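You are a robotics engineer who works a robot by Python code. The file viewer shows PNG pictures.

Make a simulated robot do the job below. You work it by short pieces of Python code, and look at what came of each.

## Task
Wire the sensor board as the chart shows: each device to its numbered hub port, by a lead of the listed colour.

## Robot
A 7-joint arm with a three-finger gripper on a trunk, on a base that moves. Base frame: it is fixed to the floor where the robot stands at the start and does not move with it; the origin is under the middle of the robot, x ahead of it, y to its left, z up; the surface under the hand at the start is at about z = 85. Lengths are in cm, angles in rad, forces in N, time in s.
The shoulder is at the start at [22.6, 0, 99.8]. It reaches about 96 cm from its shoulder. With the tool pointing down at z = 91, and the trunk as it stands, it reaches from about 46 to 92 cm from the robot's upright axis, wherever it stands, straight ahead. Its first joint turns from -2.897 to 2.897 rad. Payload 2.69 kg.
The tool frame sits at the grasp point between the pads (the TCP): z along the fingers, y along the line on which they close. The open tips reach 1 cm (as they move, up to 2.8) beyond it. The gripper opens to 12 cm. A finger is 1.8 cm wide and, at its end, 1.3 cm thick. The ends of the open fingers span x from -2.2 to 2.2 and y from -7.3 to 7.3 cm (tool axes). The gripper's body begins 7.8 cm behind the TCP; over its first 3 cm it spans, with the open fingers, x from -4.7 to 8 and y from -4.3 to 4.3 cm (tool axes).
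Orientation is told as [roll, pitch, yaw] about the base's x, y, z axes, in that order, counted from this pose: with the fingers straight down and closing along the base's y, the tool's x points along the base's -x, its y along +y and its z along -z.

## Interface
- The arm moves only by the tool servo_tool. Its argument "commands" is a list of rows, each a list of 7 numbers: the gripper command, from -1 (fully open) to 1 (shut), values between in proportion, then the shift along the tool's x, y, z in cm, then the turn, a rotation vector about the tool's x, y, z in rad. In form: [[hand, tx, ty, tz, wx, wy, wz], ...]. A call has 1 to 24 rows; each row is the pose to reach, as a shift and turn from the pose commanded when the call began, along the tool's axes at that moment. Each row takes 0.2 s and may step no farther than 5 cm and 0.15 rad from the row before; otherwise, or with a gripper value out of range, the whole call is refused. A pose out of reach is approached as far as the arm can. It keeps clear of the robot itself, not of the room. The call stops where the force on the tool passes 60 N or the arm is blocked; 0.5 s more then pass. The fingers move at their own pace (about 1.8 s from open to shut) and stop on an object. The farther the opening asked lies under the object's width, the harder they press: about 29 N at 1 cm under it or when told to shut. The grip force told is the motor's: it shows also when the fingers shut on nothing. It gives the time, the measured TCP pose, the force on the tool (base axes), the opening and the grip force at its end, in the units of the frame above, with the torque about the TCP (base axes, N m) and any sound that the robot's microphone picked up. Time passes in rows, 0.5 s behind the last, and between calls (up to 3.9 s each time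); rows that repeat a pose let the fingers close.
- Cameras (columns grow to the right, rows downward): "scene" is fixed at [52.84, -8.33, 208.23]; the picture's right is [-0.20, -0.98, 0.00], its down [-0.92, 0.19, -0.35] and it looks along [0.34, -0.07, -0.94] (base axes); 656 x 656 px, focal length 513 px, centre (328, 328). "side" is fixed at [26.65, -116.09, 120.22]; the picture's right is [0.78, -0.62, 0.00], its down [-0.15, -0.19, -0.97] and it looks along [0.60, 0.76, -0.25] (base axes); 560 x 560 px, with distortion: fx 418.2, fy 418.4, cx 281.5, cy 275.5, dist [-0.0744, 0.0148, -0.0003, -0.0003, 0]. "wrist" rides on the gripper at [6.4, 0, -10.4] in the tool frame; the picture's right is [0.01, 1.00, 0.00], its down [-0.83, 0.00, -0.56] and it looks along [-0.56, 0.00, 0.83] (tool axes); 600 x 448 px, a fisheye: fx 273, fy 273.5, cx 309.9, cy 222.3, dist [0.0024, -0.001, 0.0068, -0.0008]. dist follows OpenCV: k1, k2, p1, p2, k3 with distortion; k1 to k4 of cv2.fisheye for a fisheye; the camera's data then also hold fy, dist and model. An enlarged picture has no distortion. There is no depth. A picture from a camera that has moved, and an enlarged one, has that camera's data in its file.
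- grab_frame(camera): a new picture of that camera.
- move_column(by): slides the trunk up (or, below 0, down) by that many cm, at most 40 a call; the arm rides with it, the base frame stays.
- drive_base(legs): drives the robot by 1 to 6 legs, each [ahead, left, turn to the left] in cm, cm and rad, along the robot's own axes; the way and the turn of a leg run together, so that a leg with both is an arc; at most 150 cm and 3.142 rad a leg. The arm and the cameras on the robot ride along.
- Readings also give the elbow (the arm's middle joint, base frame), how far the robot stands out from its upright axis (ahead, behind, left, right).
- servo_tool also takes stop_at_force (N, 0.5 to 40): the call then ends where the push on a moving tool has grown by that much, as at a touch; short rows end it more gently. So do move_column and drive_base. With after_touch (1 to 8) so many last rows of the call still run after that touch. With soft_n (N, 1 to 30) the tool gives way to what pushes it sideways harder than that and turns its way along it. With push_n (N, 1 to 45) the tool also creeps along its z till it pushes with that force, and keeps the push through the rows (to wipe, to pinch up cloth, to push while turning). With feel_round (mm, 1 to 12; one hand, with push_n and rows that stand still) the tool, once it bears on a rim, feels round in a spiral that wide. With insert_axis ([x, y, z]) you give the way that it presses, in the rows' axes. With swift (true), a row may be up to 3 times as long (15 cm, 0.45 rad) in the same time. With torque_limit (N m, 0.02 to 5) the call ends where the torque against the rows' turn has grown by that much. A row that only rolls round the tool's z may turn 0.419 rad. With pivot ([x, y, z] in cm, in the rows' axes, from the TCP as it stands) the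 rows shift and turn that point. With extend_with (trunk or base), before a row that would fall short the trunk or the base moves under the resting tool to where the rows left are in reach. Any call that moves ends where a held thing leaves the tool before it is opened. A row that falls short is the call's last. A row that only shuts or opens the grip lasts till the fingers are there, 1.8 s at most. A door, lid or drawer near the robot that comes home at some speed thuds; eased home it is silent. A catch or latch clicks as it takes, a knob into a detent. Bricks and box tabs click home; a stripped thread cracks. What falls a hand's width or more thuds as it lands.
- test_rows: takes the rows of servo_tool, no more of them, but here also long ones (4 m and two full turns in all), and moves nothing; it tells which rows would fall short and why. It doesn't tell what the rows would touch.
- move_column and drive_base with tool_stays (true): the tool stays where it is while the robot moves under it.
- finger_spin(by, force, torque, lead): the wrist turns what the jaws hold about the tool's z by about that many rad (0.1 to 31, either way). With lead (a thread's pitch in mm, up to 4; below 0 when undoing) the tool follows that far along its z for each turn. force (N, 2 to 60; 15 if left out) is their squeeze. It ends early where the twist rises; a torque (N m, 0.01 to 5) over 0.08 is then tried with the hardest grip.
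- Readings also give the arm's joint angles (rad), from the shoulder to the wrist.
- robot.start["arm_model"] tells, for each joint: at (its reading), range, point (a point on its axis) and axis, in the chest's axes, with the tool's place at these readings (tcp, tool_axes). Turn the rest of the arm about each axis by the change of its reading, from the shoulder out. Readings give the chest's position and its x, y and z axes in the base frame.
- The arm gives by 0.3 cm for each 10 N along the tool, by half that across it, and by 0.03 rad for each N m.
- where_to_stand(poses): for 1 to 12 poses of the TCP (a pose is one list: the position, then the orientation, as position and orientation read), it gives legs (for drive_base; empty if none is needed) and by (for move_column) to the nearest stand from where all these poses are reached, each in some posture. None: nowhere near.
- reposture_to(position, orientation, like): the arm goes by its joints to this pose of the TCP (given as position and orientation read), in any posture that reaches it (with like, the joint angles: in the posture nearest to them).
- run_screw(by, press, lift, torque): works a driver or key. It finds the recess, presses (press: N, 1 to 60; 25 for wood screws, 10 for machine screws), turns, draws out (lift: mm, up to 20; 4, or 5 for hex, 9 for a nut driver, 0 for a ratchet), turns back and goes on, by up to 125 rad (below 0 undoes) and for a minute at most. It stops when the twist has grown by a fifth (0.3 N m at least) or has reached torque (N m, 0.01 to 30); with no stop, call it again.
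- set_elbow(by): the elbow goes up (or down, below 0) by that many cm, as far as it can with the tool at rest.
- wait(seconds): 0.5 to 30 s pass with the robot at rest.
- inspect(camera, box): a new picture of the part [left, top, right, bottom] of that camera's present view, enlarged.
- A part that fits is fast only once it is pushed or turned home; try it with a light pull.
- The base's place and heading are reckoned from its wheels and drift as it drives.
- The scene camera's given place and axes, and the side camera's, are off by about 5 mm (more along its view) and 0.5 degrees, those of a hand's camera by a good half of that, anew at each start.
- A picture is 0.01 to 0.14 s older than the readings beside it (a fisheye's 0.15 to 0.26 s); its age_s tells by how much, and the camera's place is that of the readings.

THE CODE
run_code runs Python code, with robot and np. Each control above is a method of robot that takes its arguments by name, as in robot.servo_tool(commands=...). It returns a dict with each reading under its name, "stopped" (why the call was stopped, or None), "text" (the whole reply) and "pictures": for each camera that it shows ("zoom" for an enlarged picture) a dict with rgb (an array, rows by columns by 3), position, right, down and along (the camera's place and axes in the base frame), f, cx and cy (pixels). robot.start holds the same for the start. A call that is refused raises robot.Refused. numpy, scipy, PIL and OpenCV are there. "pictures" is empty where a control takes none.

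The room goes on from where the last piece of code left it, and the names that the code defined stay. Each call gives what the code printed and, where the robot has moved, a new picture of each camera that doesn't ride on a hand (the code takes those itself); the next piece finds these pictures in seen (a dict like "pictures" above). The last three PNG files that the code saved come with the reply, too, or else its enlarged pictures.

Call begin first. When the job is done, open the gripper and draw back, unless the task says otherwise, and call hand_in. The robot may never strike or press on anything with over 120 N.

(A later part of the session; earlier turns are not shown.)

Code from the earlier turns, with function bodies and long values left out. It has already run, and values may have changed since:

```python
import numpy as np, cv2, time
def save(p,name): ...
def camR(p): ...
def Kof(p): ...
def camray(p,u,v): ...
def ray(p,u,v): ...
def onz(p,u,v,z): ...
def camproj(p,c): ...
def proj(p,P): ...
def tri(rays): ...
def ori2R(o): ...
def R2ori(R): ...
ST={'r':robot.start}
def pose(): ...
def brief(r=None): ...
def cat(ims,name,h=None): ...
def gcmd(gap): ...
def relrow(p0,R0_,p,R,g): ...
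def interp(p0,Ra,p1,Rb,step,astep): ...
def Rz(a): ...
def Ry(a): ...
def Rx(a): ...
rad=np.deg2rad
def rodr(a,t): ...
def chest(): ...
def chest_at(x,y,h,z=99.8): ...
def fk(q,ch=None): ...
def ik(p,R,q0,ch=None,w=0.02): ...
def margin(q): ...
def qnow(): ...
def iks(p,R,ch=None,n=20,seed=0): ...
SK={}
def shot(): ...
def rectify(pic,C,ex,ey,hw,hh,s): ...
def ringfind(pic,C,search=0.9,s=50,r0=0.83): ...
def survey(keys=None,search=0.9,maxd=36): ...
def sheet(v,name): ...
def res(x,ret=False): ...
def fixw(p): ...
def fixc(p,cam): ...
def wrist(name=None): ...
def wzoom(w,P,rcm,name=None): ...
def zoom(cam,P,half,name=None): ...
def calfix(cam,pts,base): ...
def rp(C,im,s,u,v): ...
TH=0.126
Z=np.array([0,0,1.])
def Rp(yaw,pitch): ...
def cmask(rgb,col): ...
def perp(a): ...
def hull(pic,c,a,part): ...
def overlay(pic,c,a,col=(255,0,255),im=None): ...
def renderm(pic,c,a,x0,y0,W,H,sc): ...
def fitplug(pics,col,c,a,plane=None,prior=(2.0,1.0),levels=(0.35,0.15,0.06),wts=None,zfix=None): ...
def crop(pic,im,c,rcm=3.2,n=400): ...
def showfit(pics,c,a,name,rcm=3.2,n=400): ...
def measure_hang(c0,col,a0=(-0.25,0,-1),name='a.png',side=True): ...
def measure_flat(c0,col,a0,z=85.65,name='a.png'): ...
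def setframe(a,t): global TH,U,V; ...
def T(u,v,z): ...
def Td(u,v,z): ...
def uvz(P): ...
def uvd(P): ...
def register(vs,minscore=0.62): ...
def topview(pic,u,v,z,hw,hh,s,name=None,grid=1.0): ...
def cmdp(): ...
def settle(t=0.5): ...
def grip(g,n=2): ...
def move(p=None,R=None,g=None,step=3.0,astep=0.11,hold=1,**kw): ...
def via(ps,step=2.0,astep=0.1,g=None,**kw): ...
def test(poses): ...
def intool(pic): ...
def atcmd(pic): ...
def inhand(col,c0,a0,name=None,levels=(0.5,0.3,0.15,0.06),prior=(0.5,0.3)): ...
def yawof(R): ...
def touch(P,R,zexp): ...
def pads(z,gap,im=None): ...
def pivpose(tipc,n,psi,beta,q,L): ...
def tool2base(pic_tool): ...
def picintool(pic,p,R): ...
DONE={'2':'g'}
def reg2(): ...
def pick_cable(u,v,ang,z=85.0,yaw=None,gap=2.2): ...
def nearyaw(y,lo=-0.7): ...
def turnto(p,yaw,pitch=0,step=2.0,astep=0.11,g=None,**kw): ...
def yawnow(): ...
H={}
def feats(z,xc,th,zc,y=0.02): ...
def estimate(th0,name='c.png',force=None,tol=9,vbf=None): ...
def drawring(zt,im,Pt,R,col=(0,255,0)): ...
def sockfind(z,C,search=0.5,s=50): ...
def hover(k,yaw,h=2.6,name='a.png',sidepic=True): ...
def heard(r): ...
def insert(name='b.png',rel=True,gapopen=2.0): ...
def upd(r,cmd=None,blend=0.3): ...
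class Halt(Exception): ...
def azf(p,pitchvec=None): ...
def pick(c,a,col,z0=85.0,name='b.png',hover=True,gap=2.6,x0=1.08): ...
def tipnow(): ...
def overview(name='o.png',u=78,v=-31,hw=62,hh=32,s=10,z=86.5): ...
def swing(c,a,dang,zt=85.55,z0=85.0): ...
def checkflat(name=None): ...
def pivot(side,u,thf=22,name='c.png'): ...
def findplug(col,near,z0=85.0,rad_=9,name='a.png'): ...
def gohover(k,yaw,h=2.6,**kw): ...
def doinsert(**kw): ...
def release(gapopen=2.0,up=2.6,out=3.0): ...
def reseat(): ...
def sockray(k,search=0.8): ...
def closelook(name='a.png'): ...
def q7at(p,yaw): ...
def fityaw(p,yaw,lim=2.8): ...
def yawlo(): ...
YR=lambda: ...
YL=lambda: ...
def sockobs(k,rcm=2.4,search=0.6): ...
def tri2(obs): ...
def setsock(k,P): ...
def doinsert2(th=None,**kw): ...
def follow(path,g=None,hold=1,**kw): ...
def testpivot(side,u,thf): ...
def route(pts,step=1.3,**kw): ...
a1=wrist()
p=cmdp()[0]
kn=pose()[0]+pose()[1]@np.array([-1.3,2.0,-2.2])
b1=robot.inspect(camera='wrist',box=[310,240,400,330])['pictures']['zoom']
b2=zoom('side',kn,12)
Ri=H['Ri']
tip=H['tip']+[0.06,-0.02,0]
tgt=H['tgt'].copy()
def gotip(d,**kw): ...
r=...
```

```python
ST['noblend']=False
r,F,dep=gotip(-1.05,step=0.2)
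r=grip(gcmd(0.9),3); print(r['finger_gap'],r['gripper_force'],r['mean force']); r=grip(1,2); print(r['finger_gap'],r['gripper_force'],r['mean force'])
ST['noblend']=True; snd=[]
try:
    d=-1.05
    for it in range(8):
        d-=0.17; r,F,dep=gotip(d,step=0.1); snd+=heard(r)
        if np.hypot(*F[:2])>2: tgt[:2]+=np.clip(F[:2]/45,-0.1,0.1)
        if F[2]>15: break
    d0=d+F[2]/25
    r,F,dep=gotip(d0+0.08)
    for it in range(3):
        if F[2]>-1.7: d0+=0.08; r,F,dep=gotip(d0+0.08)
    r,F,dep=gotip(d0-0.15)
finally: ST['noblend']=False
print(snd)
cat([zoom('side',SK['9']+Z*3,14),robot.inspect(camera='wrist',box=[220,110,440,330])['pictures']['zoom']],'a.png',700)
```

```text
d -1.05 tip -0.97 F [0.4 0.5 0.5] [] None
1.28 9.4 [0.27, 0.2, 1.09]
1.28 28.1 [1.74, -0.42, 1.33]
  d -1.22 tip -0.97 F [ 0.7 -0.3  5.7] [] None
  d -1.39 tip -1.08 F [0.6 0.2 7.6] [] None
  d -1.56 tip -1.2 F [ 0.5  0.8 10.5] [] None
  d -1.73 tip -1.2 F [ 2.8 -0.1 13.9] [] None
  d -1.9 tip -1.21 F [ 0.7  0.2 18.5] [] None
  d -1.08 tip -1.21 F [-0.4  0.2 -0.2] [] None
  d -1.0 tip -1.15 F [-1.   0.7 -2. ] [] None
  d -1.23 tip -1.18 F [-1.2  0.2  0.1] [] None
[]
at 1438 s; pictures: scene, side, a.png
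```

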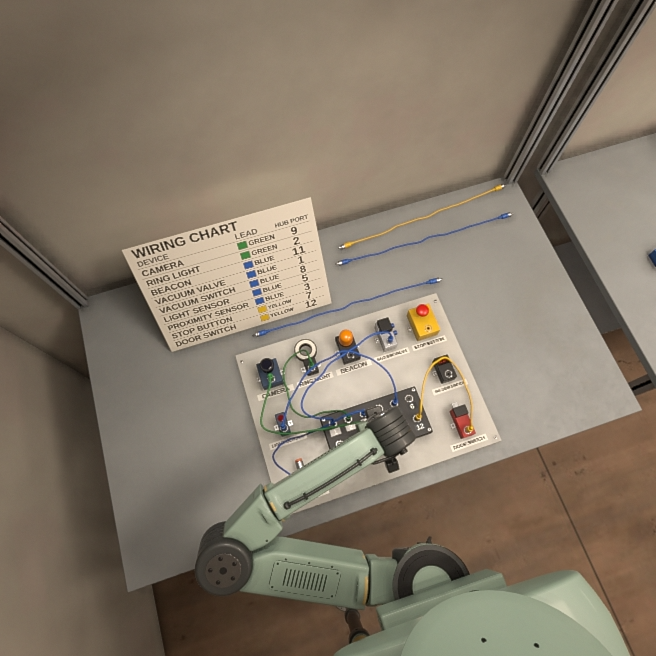

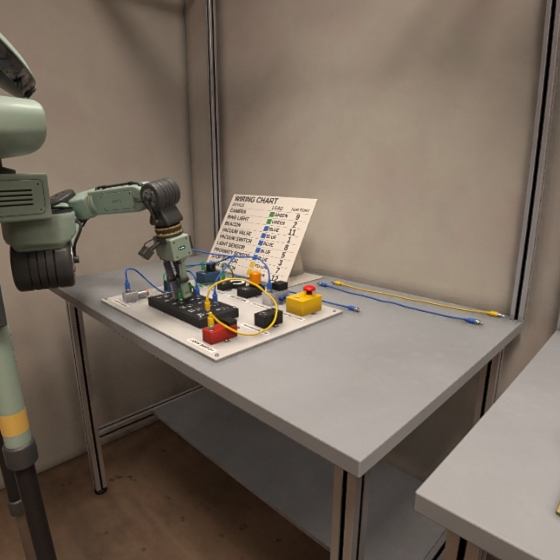

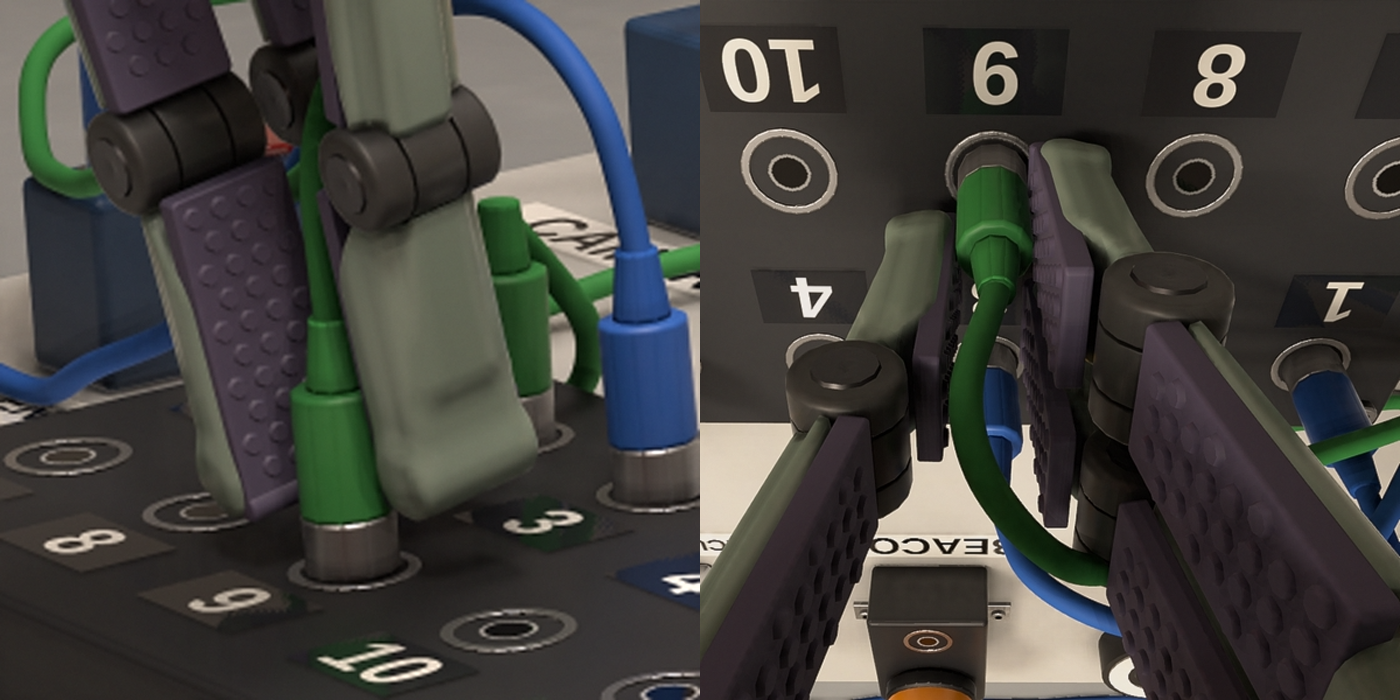

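```python
grip(gcmd(1.6),3); ST['cmd']=pose(); y=yawnow(); p=cmdp()[0]; print(uvz(p))
def stepto(P,yy,pit,step=0.3):
    r=turnto(P,yy,pit,step=step,astep=0.03,stop_at_force=5,hold=2); print(uvz(pose()[0]).round(2),'F',uvd(np.array(r.get('mean force',r['force']))).round(1),r['stopped'] and 'STOP',round(qnow()[3],2)); return r
for du,dz,pit in [(-1.0,0.3,-0.13),(-2.2,0.5,-0.06),(-3.4,0.6,0.0),(-4.6,0.7,0.06)]:
    r=stepto(p+Td(du,0,dz),y,pit)
    if r['stopped']: break
cat([zoom('side',SK['9']+Z*3+Td(-2,0,0),16),robot.inspect(camera='wrist',box=[220,130,440,350])['pictures']['zoom']],'a.png',700)
```

```text
[ 66.099 -29.662  91.89 ]
[ 64.97 -29.39  92.36] F [0.3 0.  0.3] None 2.5
[ 63.85 -29.6   92.37] F [0.4 0.  0.1] None 2.49
[ 62.6  -29.54  92.52] F [0.2 0.1 0.4] None 2.48
[ 61.43 -29.77  92.51] F [-0.   0.5  0.7] None 2.47
at 1445 s; pictures: scene, side, a.png
```

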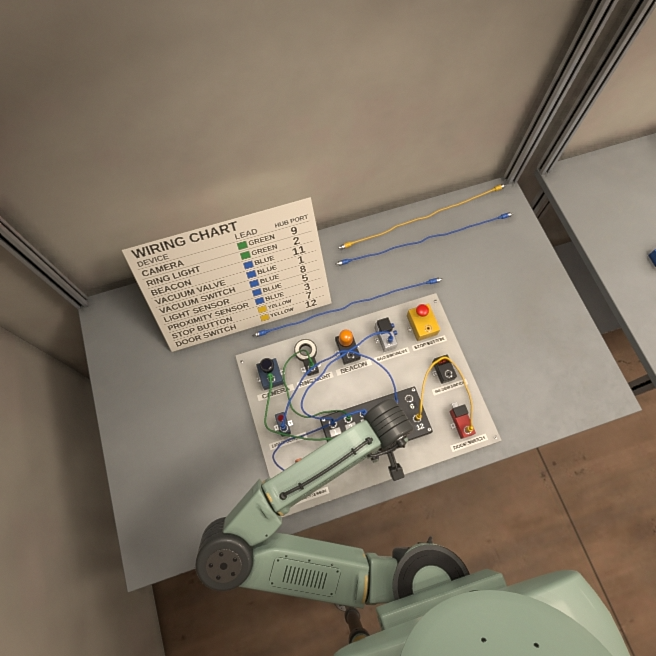

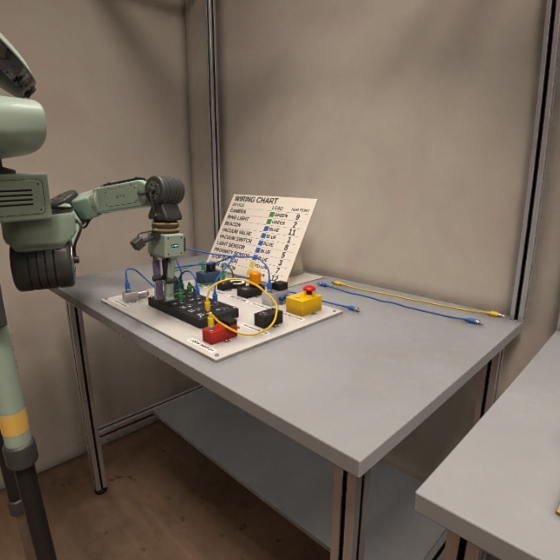

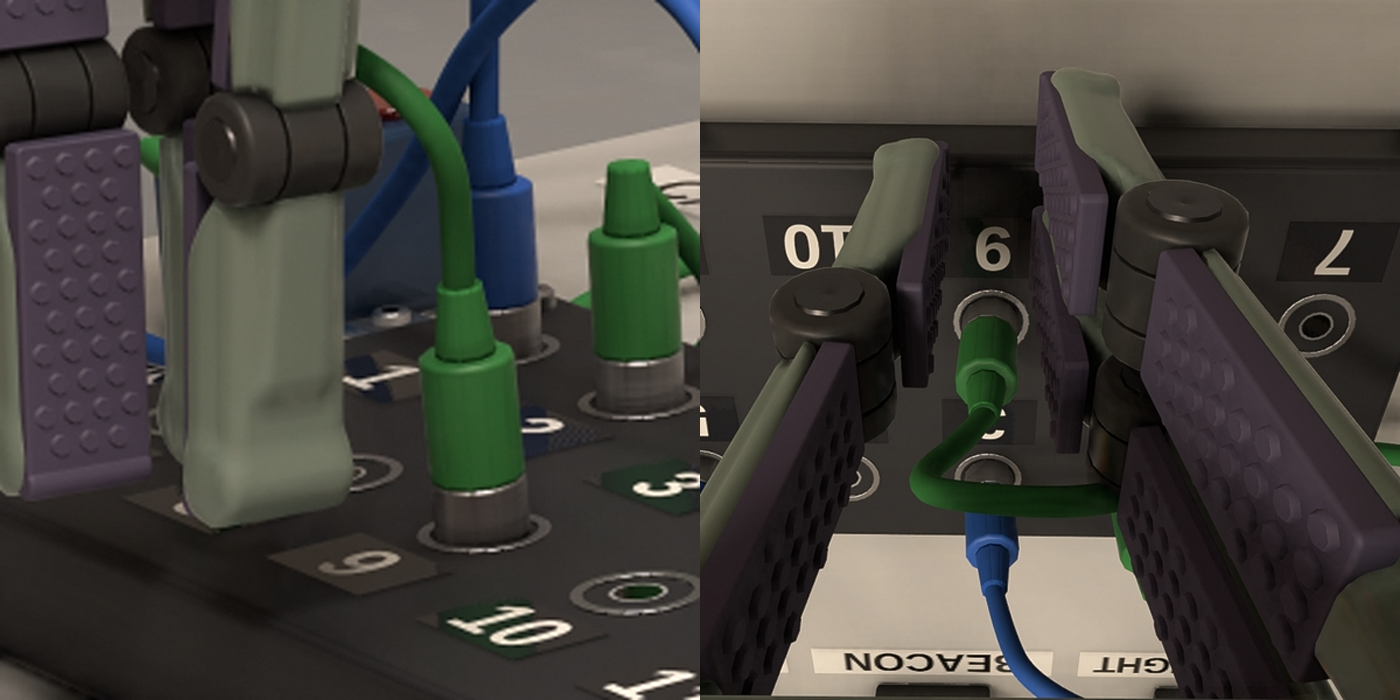

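```python
r=grip(gcmd(0.45),4); print(r['finger_gap'],r['gripper_force'],r['mean force'])
w0=robot.inspect(camera='wrist',box=[220,150,440,370])['pictures']['zoom']
for du,dz,pit in [(-5.6,0.7,0.1),(-6.6,0.6,0.14),(-7.4,0.5,0.17)]:
    r=stepto(p+Td(du,0,dz),y,pit)
    if r['stopped'] or np.linalg.norm(r['mean force'])>2.5: break
cat([w0,zoom('side',SK['9']+Z*3+Td(-3,0,0),18),robot.inspect(camera='wrist',box=[220,150,440,370])['pictures']['zoom']],'a.png',620)
```

```text
0.53 0.0 [0.11, 0.55, 0.22]
[ 60.53 -29.55  92.66] F [0.1 0.7 0.3] None 2.48
[ 59.54 -29.54  92.43] F [ 0.4  0.2 -0.3] None 2.48
[ 58.69 -29.58  92.28] F [ 0.1 -0.1 -0.1] None 2.49
at 1450 s; pictures: scene, side, a.png
```

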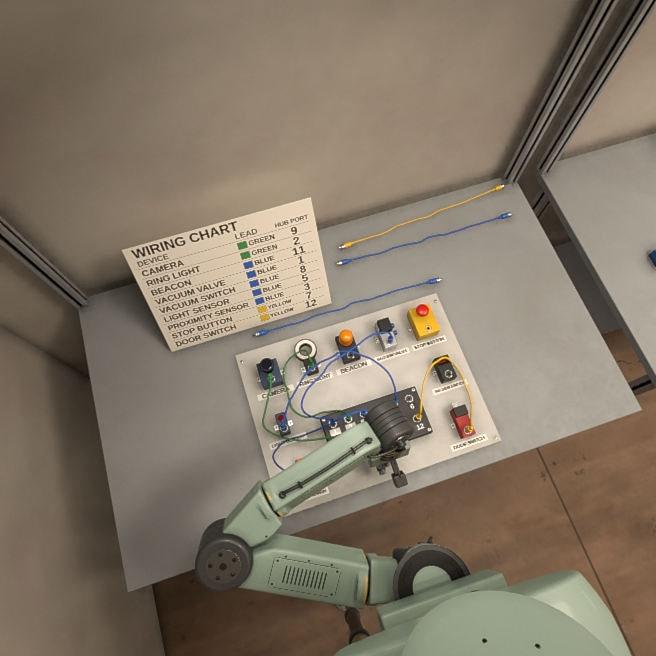

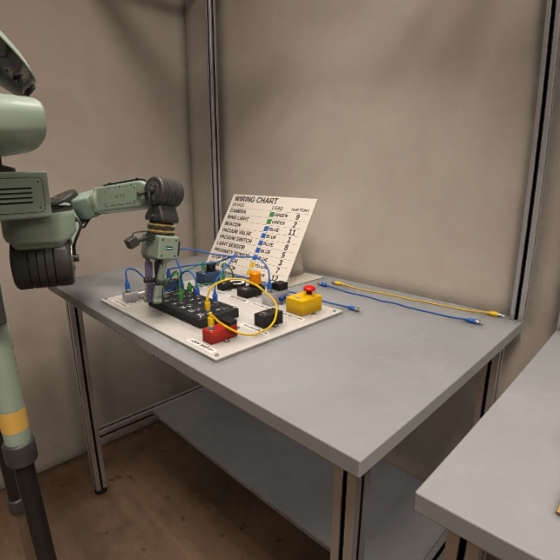

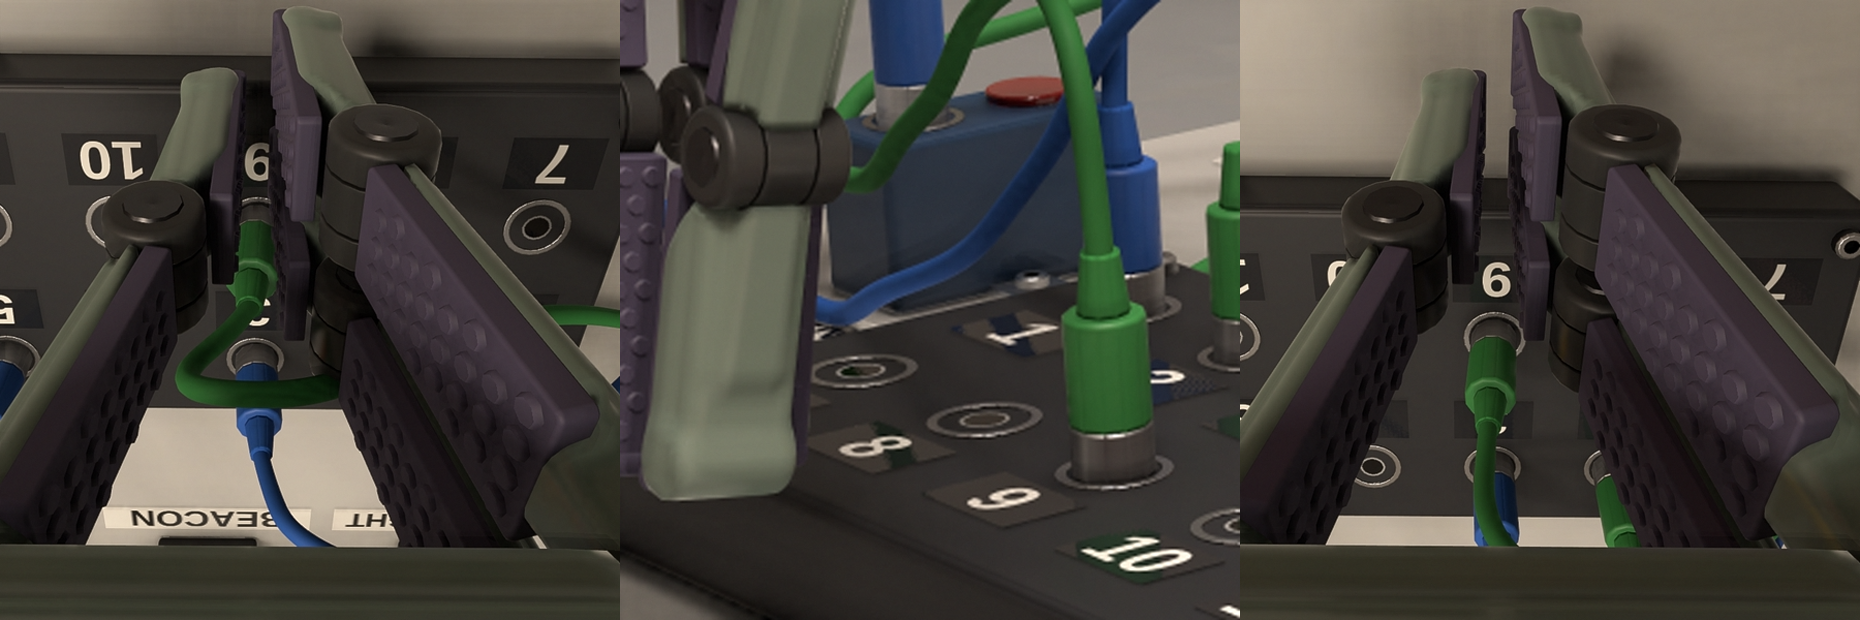

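```python
route([(T(58,-30,98),y,0.12),(T(62,-36,106),y,0.03)],step=0.8,stop_at_force=7)
route([(T(64,-52,106),y,0.0)],step=2); settle(); grip(gcmd(4),2)
z=zoom('scene',T(72,-22,88),70)
cat([topview(z,73,-23,88.5,21,17,22),zoom('side',T(69,-22,92),40)],'a.png',720)
```

```text
at 1462 s; pictures: scene, side, a.png
```

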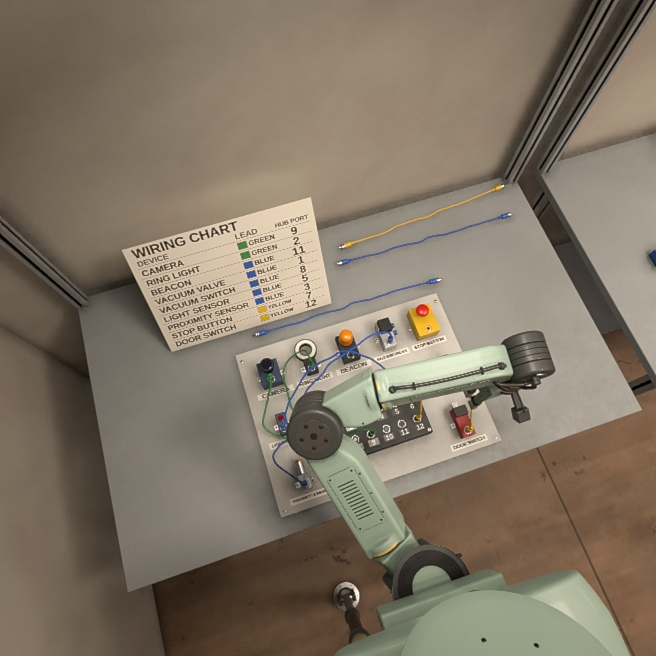

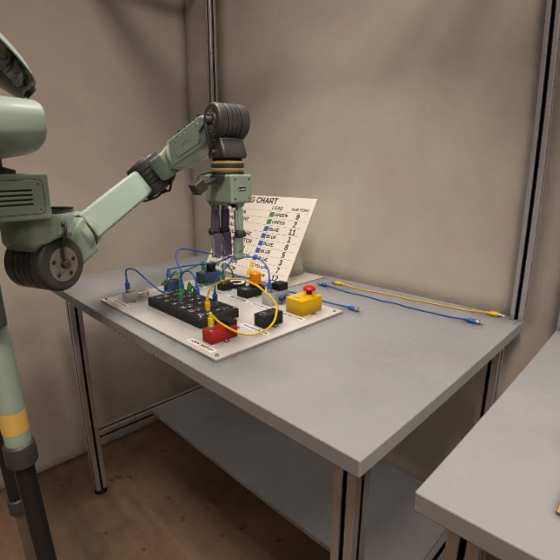

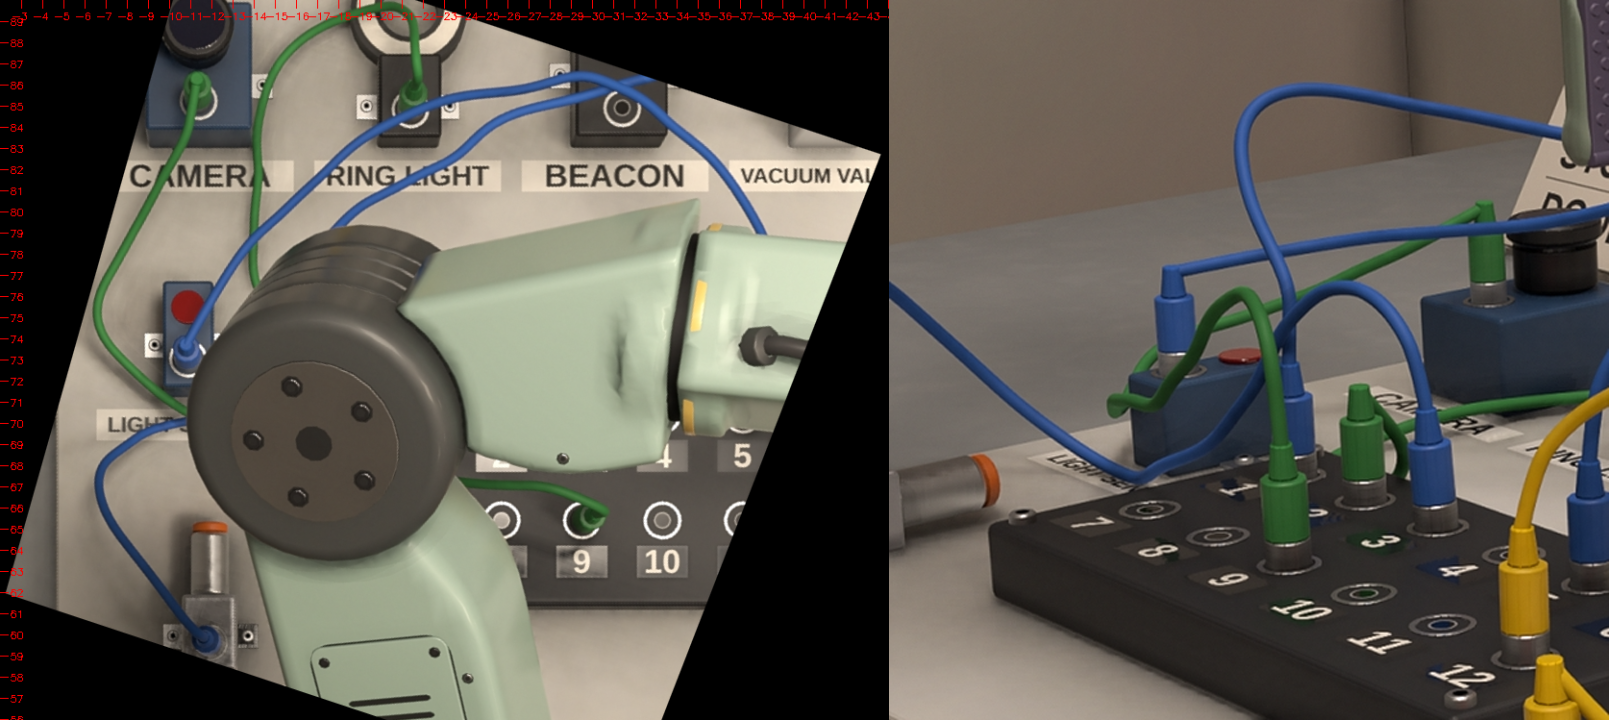

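```python
H['th']=rad(12); H['tip']=np.array([1.36,0.02,4.70]); H['x0']=1.05; H['zq']=2.25; H['col']='g'
R9=Rp(YL(),-H['th']); tip=H['tip']+[0.06,-0.02,0]; Ri=R9; tgt=SK['9'].copy()
route([(T(64,-38,106),TH+0.8,0),(tgt+Z*7-R9@tip,YL(),-H['th'])],step=1.5,g=gcmd(2.4))
print(test([(tgt-Z*1.3-R9@tip,R9)])['text']); settle()
a1=wrist()
r,F,dep=gotip(3.2,step=0.6,stop_at_force=5); settle()
z=robot.inspect(camera='wrist',box=[220,80,440,300])['pictures']['zoom']
cat([a1,z,zoom('side',SK['9']+Z*4,20)],'a.png',560)
```

```text
every row is in reach
  d 3.2 tip 3.04 F [-0.3  0.3 -0.1] [] None
at 1469 s; pictures: scene, side, a.png
```

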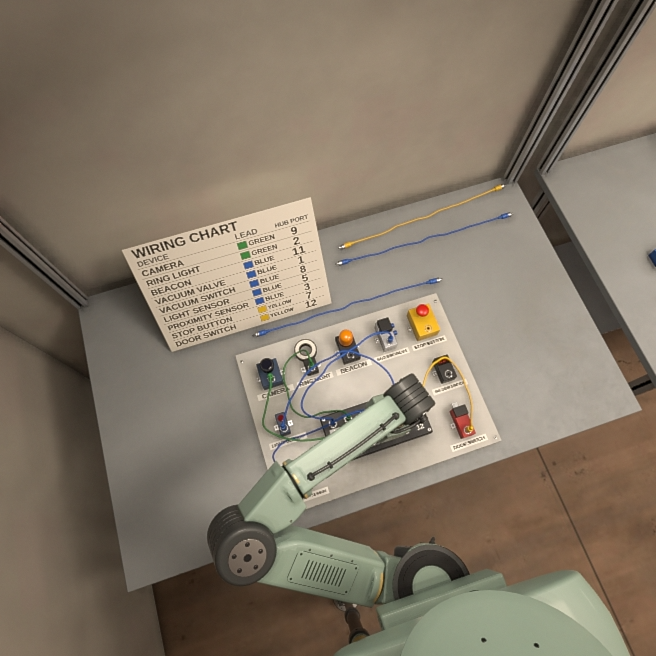

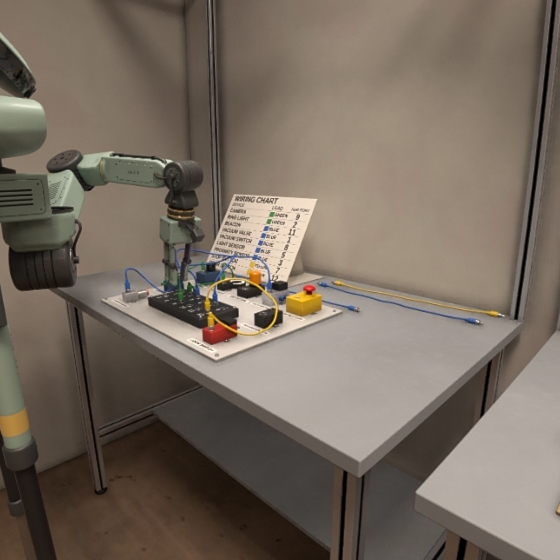

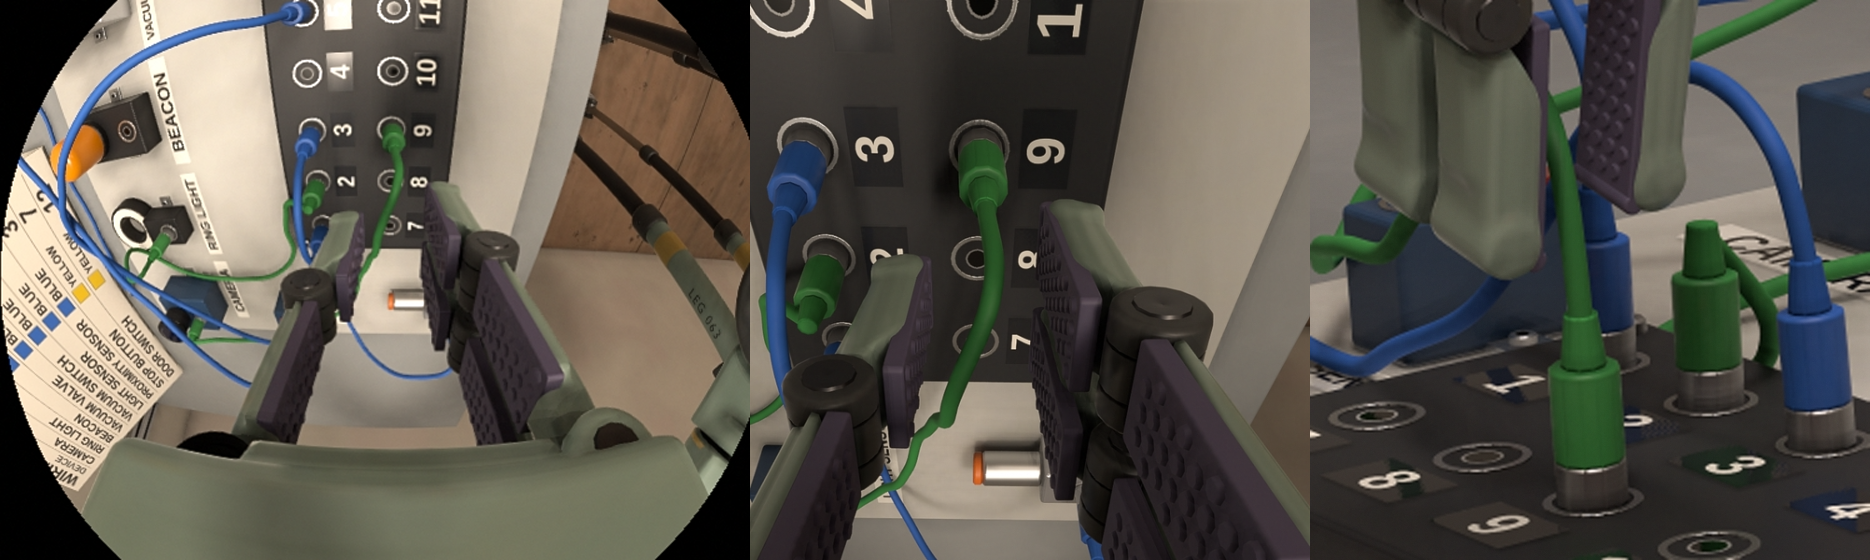

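```python
r,F,dep=gotip(-1.05,step=0.4,stop_at_force=5)
if r['stopped']: raise Halt('touch')
r=grip(gcmd(0.9),3); print(r['finger_gap'],r['gripper_force'],uvd(np.array(r['mean force'])))
F=np.array(r['mean force']); tgt[:2]+=np.clip(F[:2]/40,-0.15,0.15)
r=grip(1,2); print(r['finger_gap'],r['gripper_force'],uvd(np.array(r['mean force'])))
estimate(12,tol=5,name='c.png')
ST['noblend']=True
try:
    for d in (-0.9,-0.8,-0.7,-0.55,-0.3,0.0,0.5):
        r,F,dep=gotip(d,step=0.1)
        if np.hypot(*F[:2])>2: tgt[:2]+=np.clip(F[:2]/45,-0.1,0.1)
finally: ST['noblend']=False
r,F,dep=gotip(2.6,step=0.4); settle(); estimate(12,tol=6,name='b.png'); print(uvd(tgt-SK['9']))
```

```text
d -1.05 tip -1.02 F [ 0.1 -0.1  0. ] [] None
1.33 11.3 [0.202 0.004 0.44 ]
1.33 28.6 [ 2.52  -0.552 -0.24 ]
boundary 243.5 cone base 358.5 theta meas 7.8 used 7.8 c [0.958 0.02  2.448] tip [1.27  0.02  4.727]
  d -0.9 tip -1.02 F [ 1.  -0.4 -3. ] [] None
  d -0.8 tip -1.02 F [-0.1 -0.6 -5.8] [] None
  d -0.7 tip -0.93 F [-0.5 -1.  -7.3] [] None
  d -0.55 tip -0.81 F [-0.8 -1.1 -8.4] [] None
  d -0.3 tip -0.43 F [-1.2 -0.5 -0.8] ['heard: pop'] None
  d 0.0 tip -0.02 F [-0.2  0.  -0.4] [] None
  d 0.5 tip 0.54 F [ 0.3 -0.  -0.2] [] None
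  d 2.6 tip 2.66 F [-0.   0.2  0.1] [] None
boundary 242.5 cone base 357.5 theta meas 7.8 used 7.8 c [0.968 0.02  2.448] tip [1.281 0.02  4.727]
[0.005 0.    0.   ]
at 1483 s; pictures: scene, side, c.png, b.png
```

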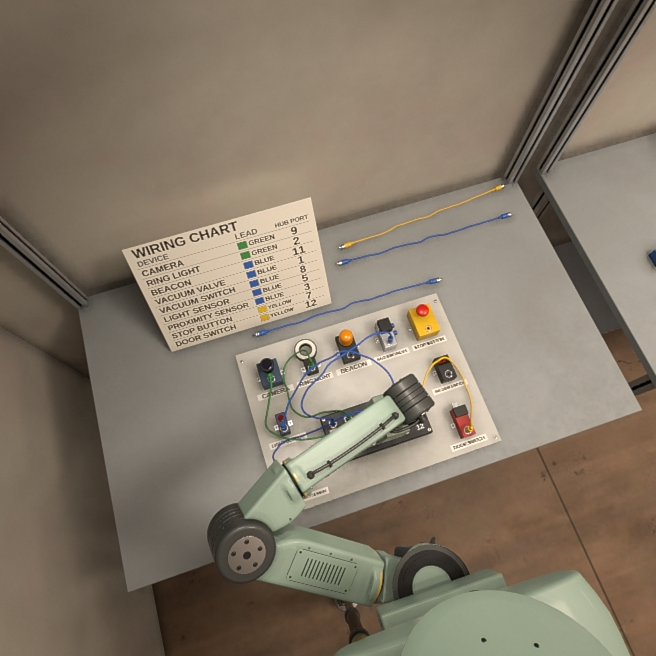

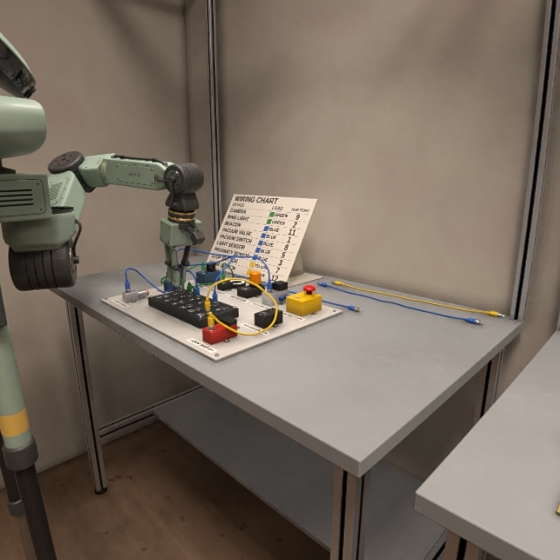

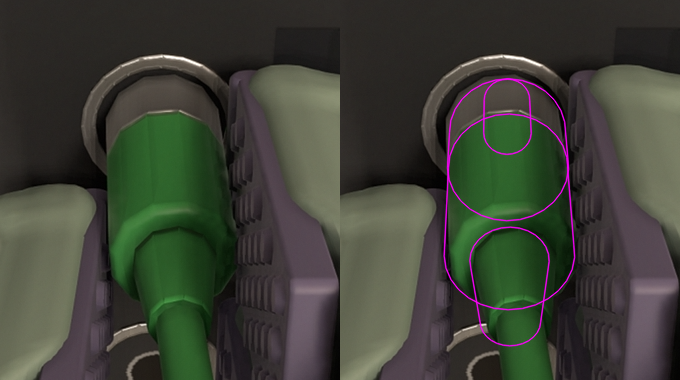

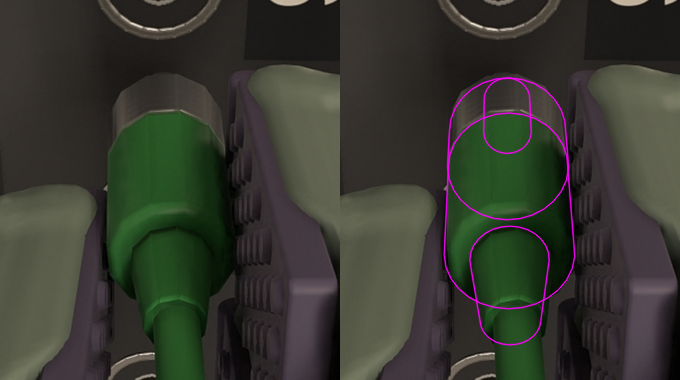

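```python
DONE.pop('9',None)
route([(T(66,-31,102),YL(),-0.1),(T(72,-36,107),TH+0.5,-0.08),(T(72,-36,107),TH-0.5,-0.08),(T(67,-31,102),TH-0.3,-0.14)],step=1.0,stop_at_force=6)
H['th']=rad(9)
gohover('9',TH-0.15); closelook('z.png')
save(zoom('scene',T(72,-20,90),60),'b.png')
```

```text
boundary 243.5 cone base 357.5 theta meas 7.4 used 7.4 c [0.959 0.02  2.448] tip [1.256 0.02  4.729]
socket 9 offset [ 0.02  -0.003] score 0.91
t 1500.6 p [69.2, -20.46, 95.74] o [-0.003, -0.131, -0.021] F [0.4, -0.5, 0.0] T [0.03, 0.01, -0.02] gap 1.29 gf 28.6 stop None
[-1.255  1.813  1.08   2.423 -1.983 -1.632 -1.124]
at 1501 s; pictures: scene, side, a.png, z.png, b.png
```

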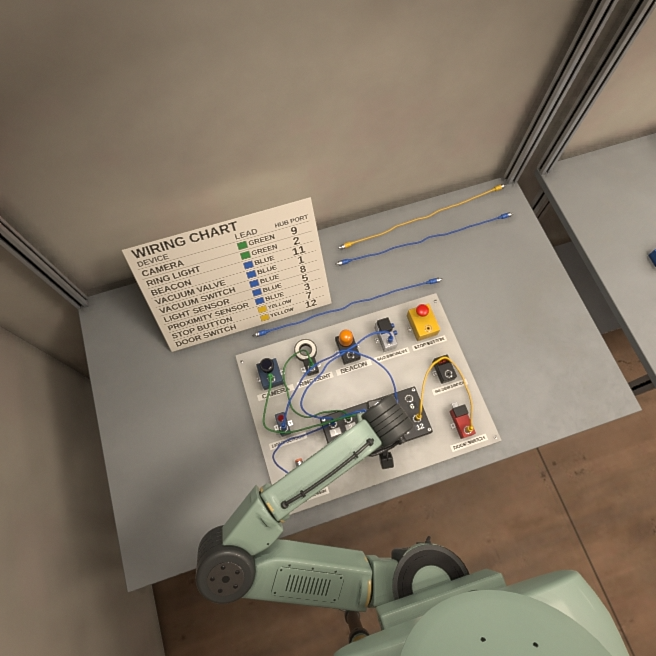

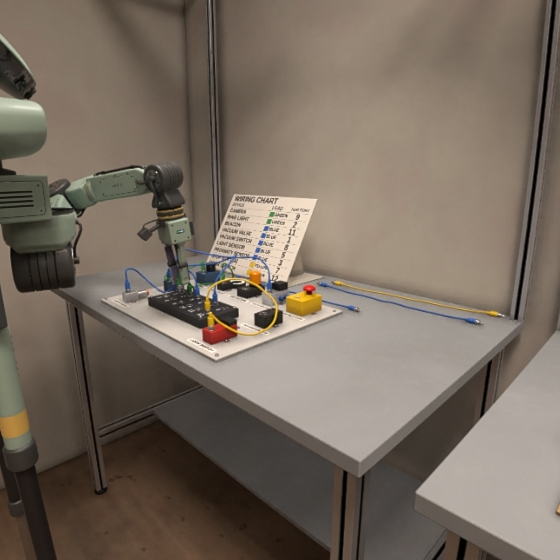

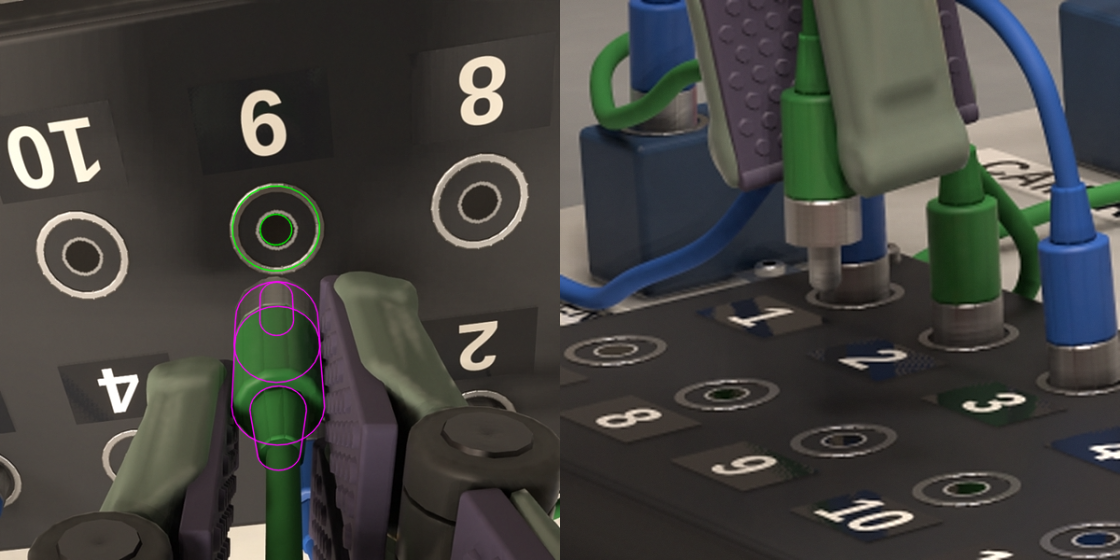

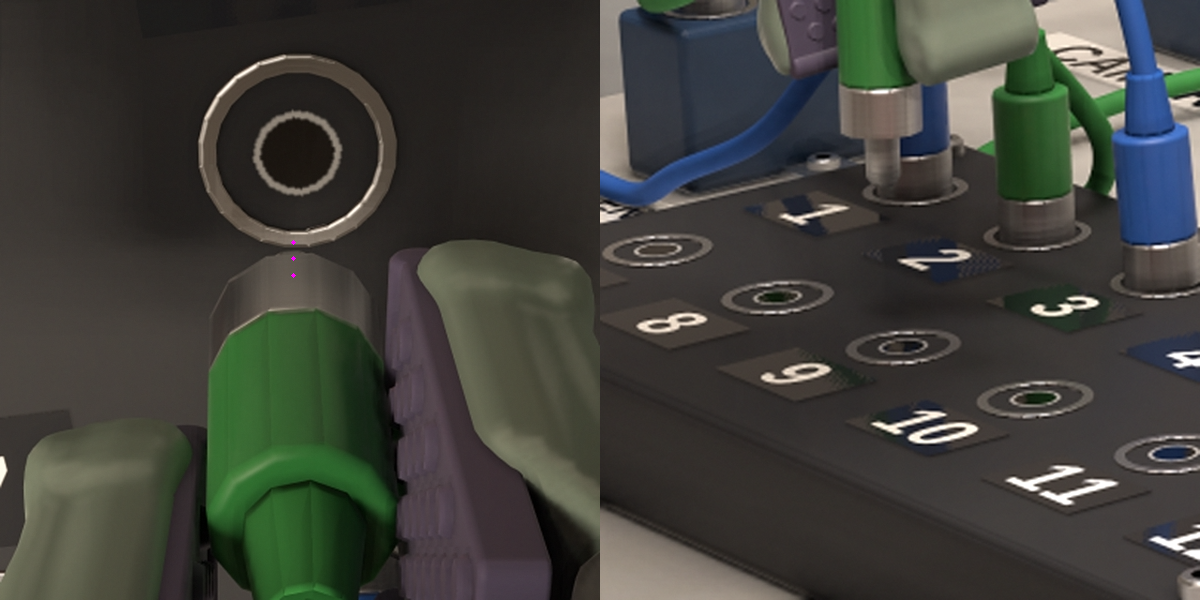

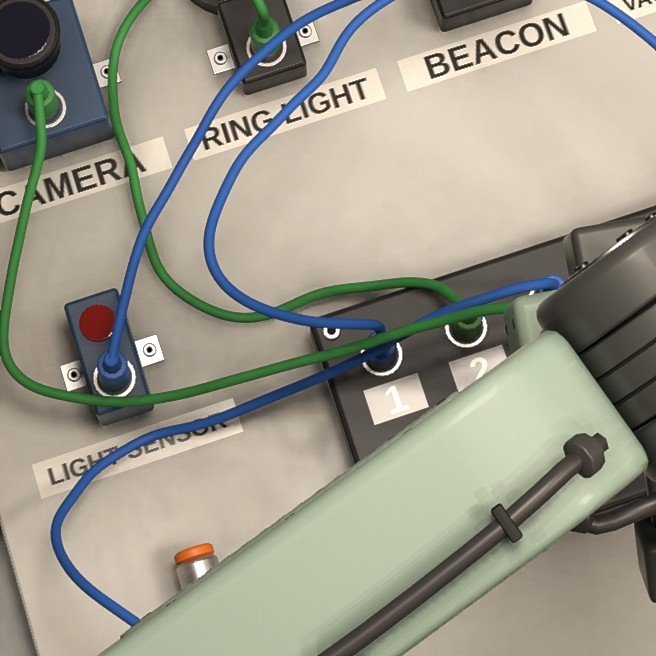

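```python
def release2(slide=6.0,pit_end=0.1):
    DONE[H['k']]=H['col']; grip(gcmd(1.65),3); ST['noblend']=False; ST['cmd']=pose(); y=yawnow(); p=cmdp()[0]
    xh=Rz(y)@np.array([-1.,0,0]); pit=np.arcsin(cmdp()[1][2,0])
    def st(P,pi_,step=0.35):
        r=turnto(P,y,pi_,step=step,astep=0.03,stop_at_force=5.5,hold=2); F=np.array(r.get('mean force',r['force']))
        if r['stopped'] or np.linalg.norm(F)>1.8: print(uvz(pose()[0]),F); raise Halt('snag')
    st(p+Z*0.45+xh*0.3,pit); st(p+xh*4.6+Z*0.7,pit+(pit_end-pit)*0.75); grip(gcmd(0.5),3)
    st(p+xh*slide+Z*0.9,pit_end); st(p+xh*slide+Z*5,pit_end,0.5); st(p+xh*(slide-2)+Z*12,min(pit_end,0.03),0.9)
H['tgt']=H['tgt']+Td(0.08,0.02,0)
ok=doinsert2(rel=False)
if ok:
    w0=wrist(); release2()
    cat([w0,wrist(),zoom('side',T(69,-22,92),40)],'a.png',500); print(DONE)
```

```text
boundary 243.5 cone base 357.5 theta meas 7.4 used 7.4 c [0.959 0.02  2.448] tip [1.256 0.02  4.729]
  d 0.35 tip 0.45 F [-0.2  0.1 -0.1] []
  d -0.45 tip -0.27 F [ 0.4 -0.6  2.7] []
  d -1.0 tip -0.73 F [0.4 0.4 9.5] []
  d -1.55 tip -1.05 F [ 0.5  0.4 13.4] ['heard: snap']
  d -1.74 tip -1.05 F [ 0.3  0.8 16.5] []
  d -1.0 tip -1.05 F [ 0.7 -0.1 -0.6] []
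  d -0.9 tip -1.05 F [-0.3  0.2 -3.3] []
snap pull -3.3 depth -1.05 lateral fix [0. 0.]
  d -1.13 tip -1.05 F [0.1 0.1 1.6] []
OK {'2': 'g', 'ring': 'g', '1': 'b', 'valve': 'b', '3': 'b', 'prox': 'b', '12': 'y', 'door': 'y', '5': 'b', 'light': 'b', 'cam': 'g'}
{'2': 'g', 'ring': 'g', '1': 'b', 'valve': 'b', '3': 'b', 'prox': 'b', '12': 'y', 'door': 'y', '5': 'b', 'light': 'b', 'cam': 'g', '9': 'g'}
at 1525 s; pictures: scene, side, b.png, a.png
```

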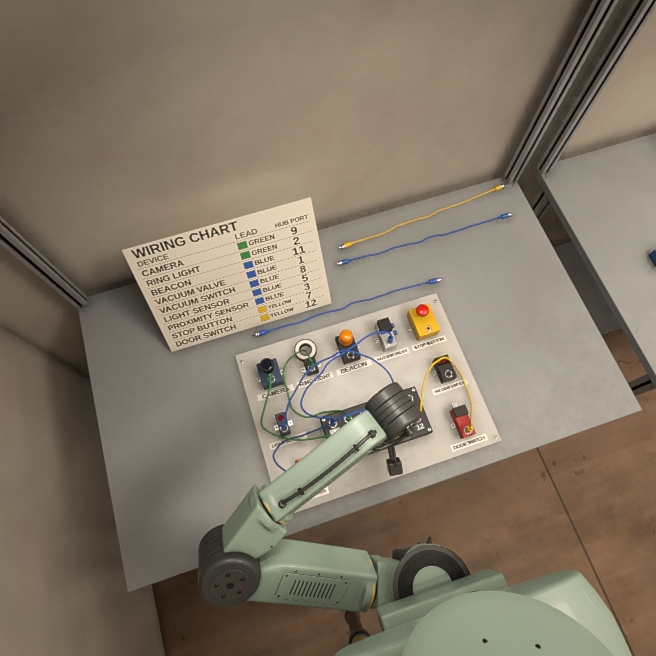

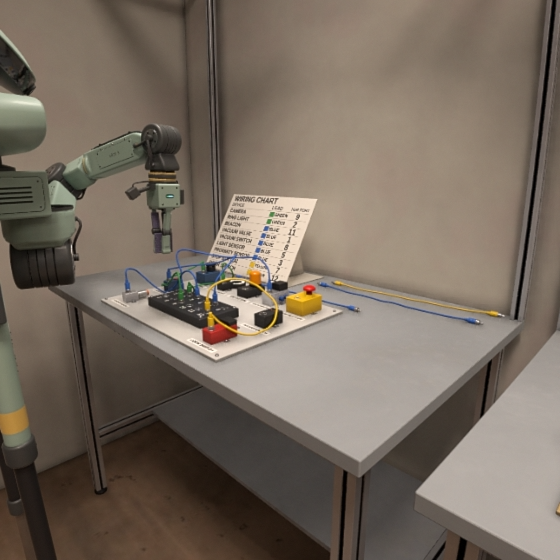

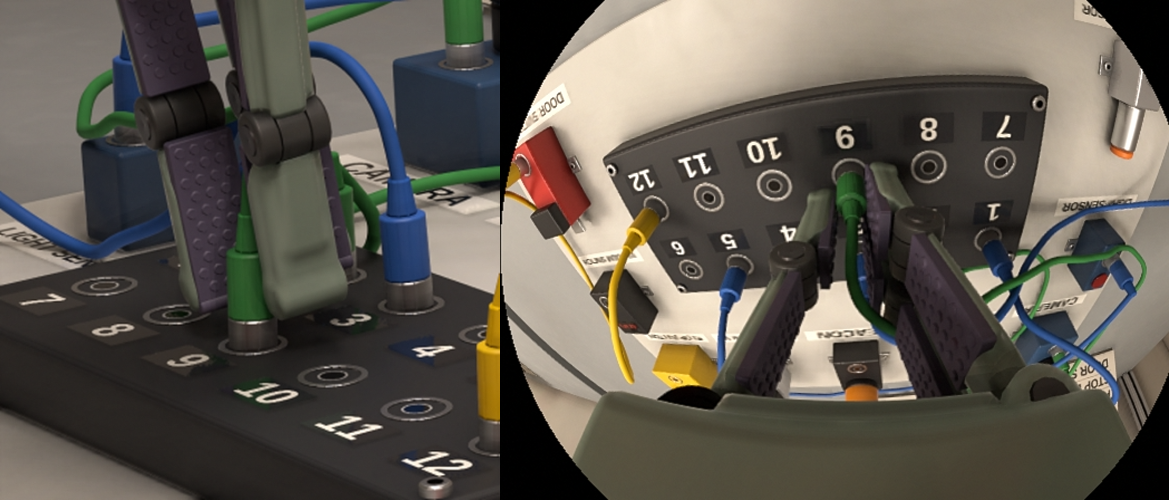

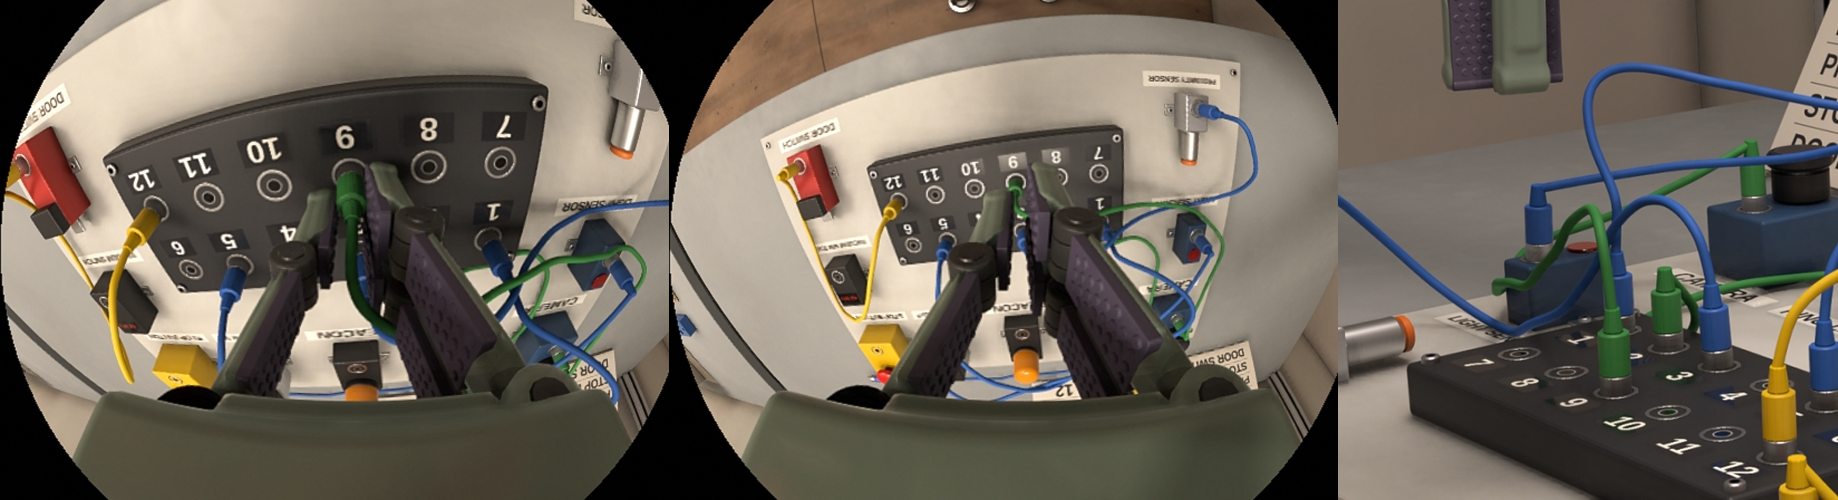

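```python
route([(T(66,-42,108),TH-0.3,0),(T(84,-46,108),TH-1.0,0),(T(96,-40,101),YR(),0)],step=2.0,g=gcmd(4.0)); settle(); print(qnow())
w=wrist(); zw=wzoom(w,T(98,-36,85.2),9); im=topview(zw,98,-36,85.2,9,6,35)
M=cmask(im,'b')
for v in (-33,-35,-37,-39):
    col=int(round((im.shape[1]-1)/2-(v+36)*35)); ys=np.where(M[:,col]>0.5)[0]; print(v,98-(ys.mean()-(im.shape[0]-1)/2)/35 if len(ys) else None)
cat([im,w],'a.png',448)
```

```text
[-0.38   1.824  1.347  1.091 -1.698 -1.883  0.791]
-33 98.28571428571429
-35 98.44285714285714
-37 98.97142857142858
-39 98.84285714285714
at 1532 s; pictures: scene, side, a.png
```

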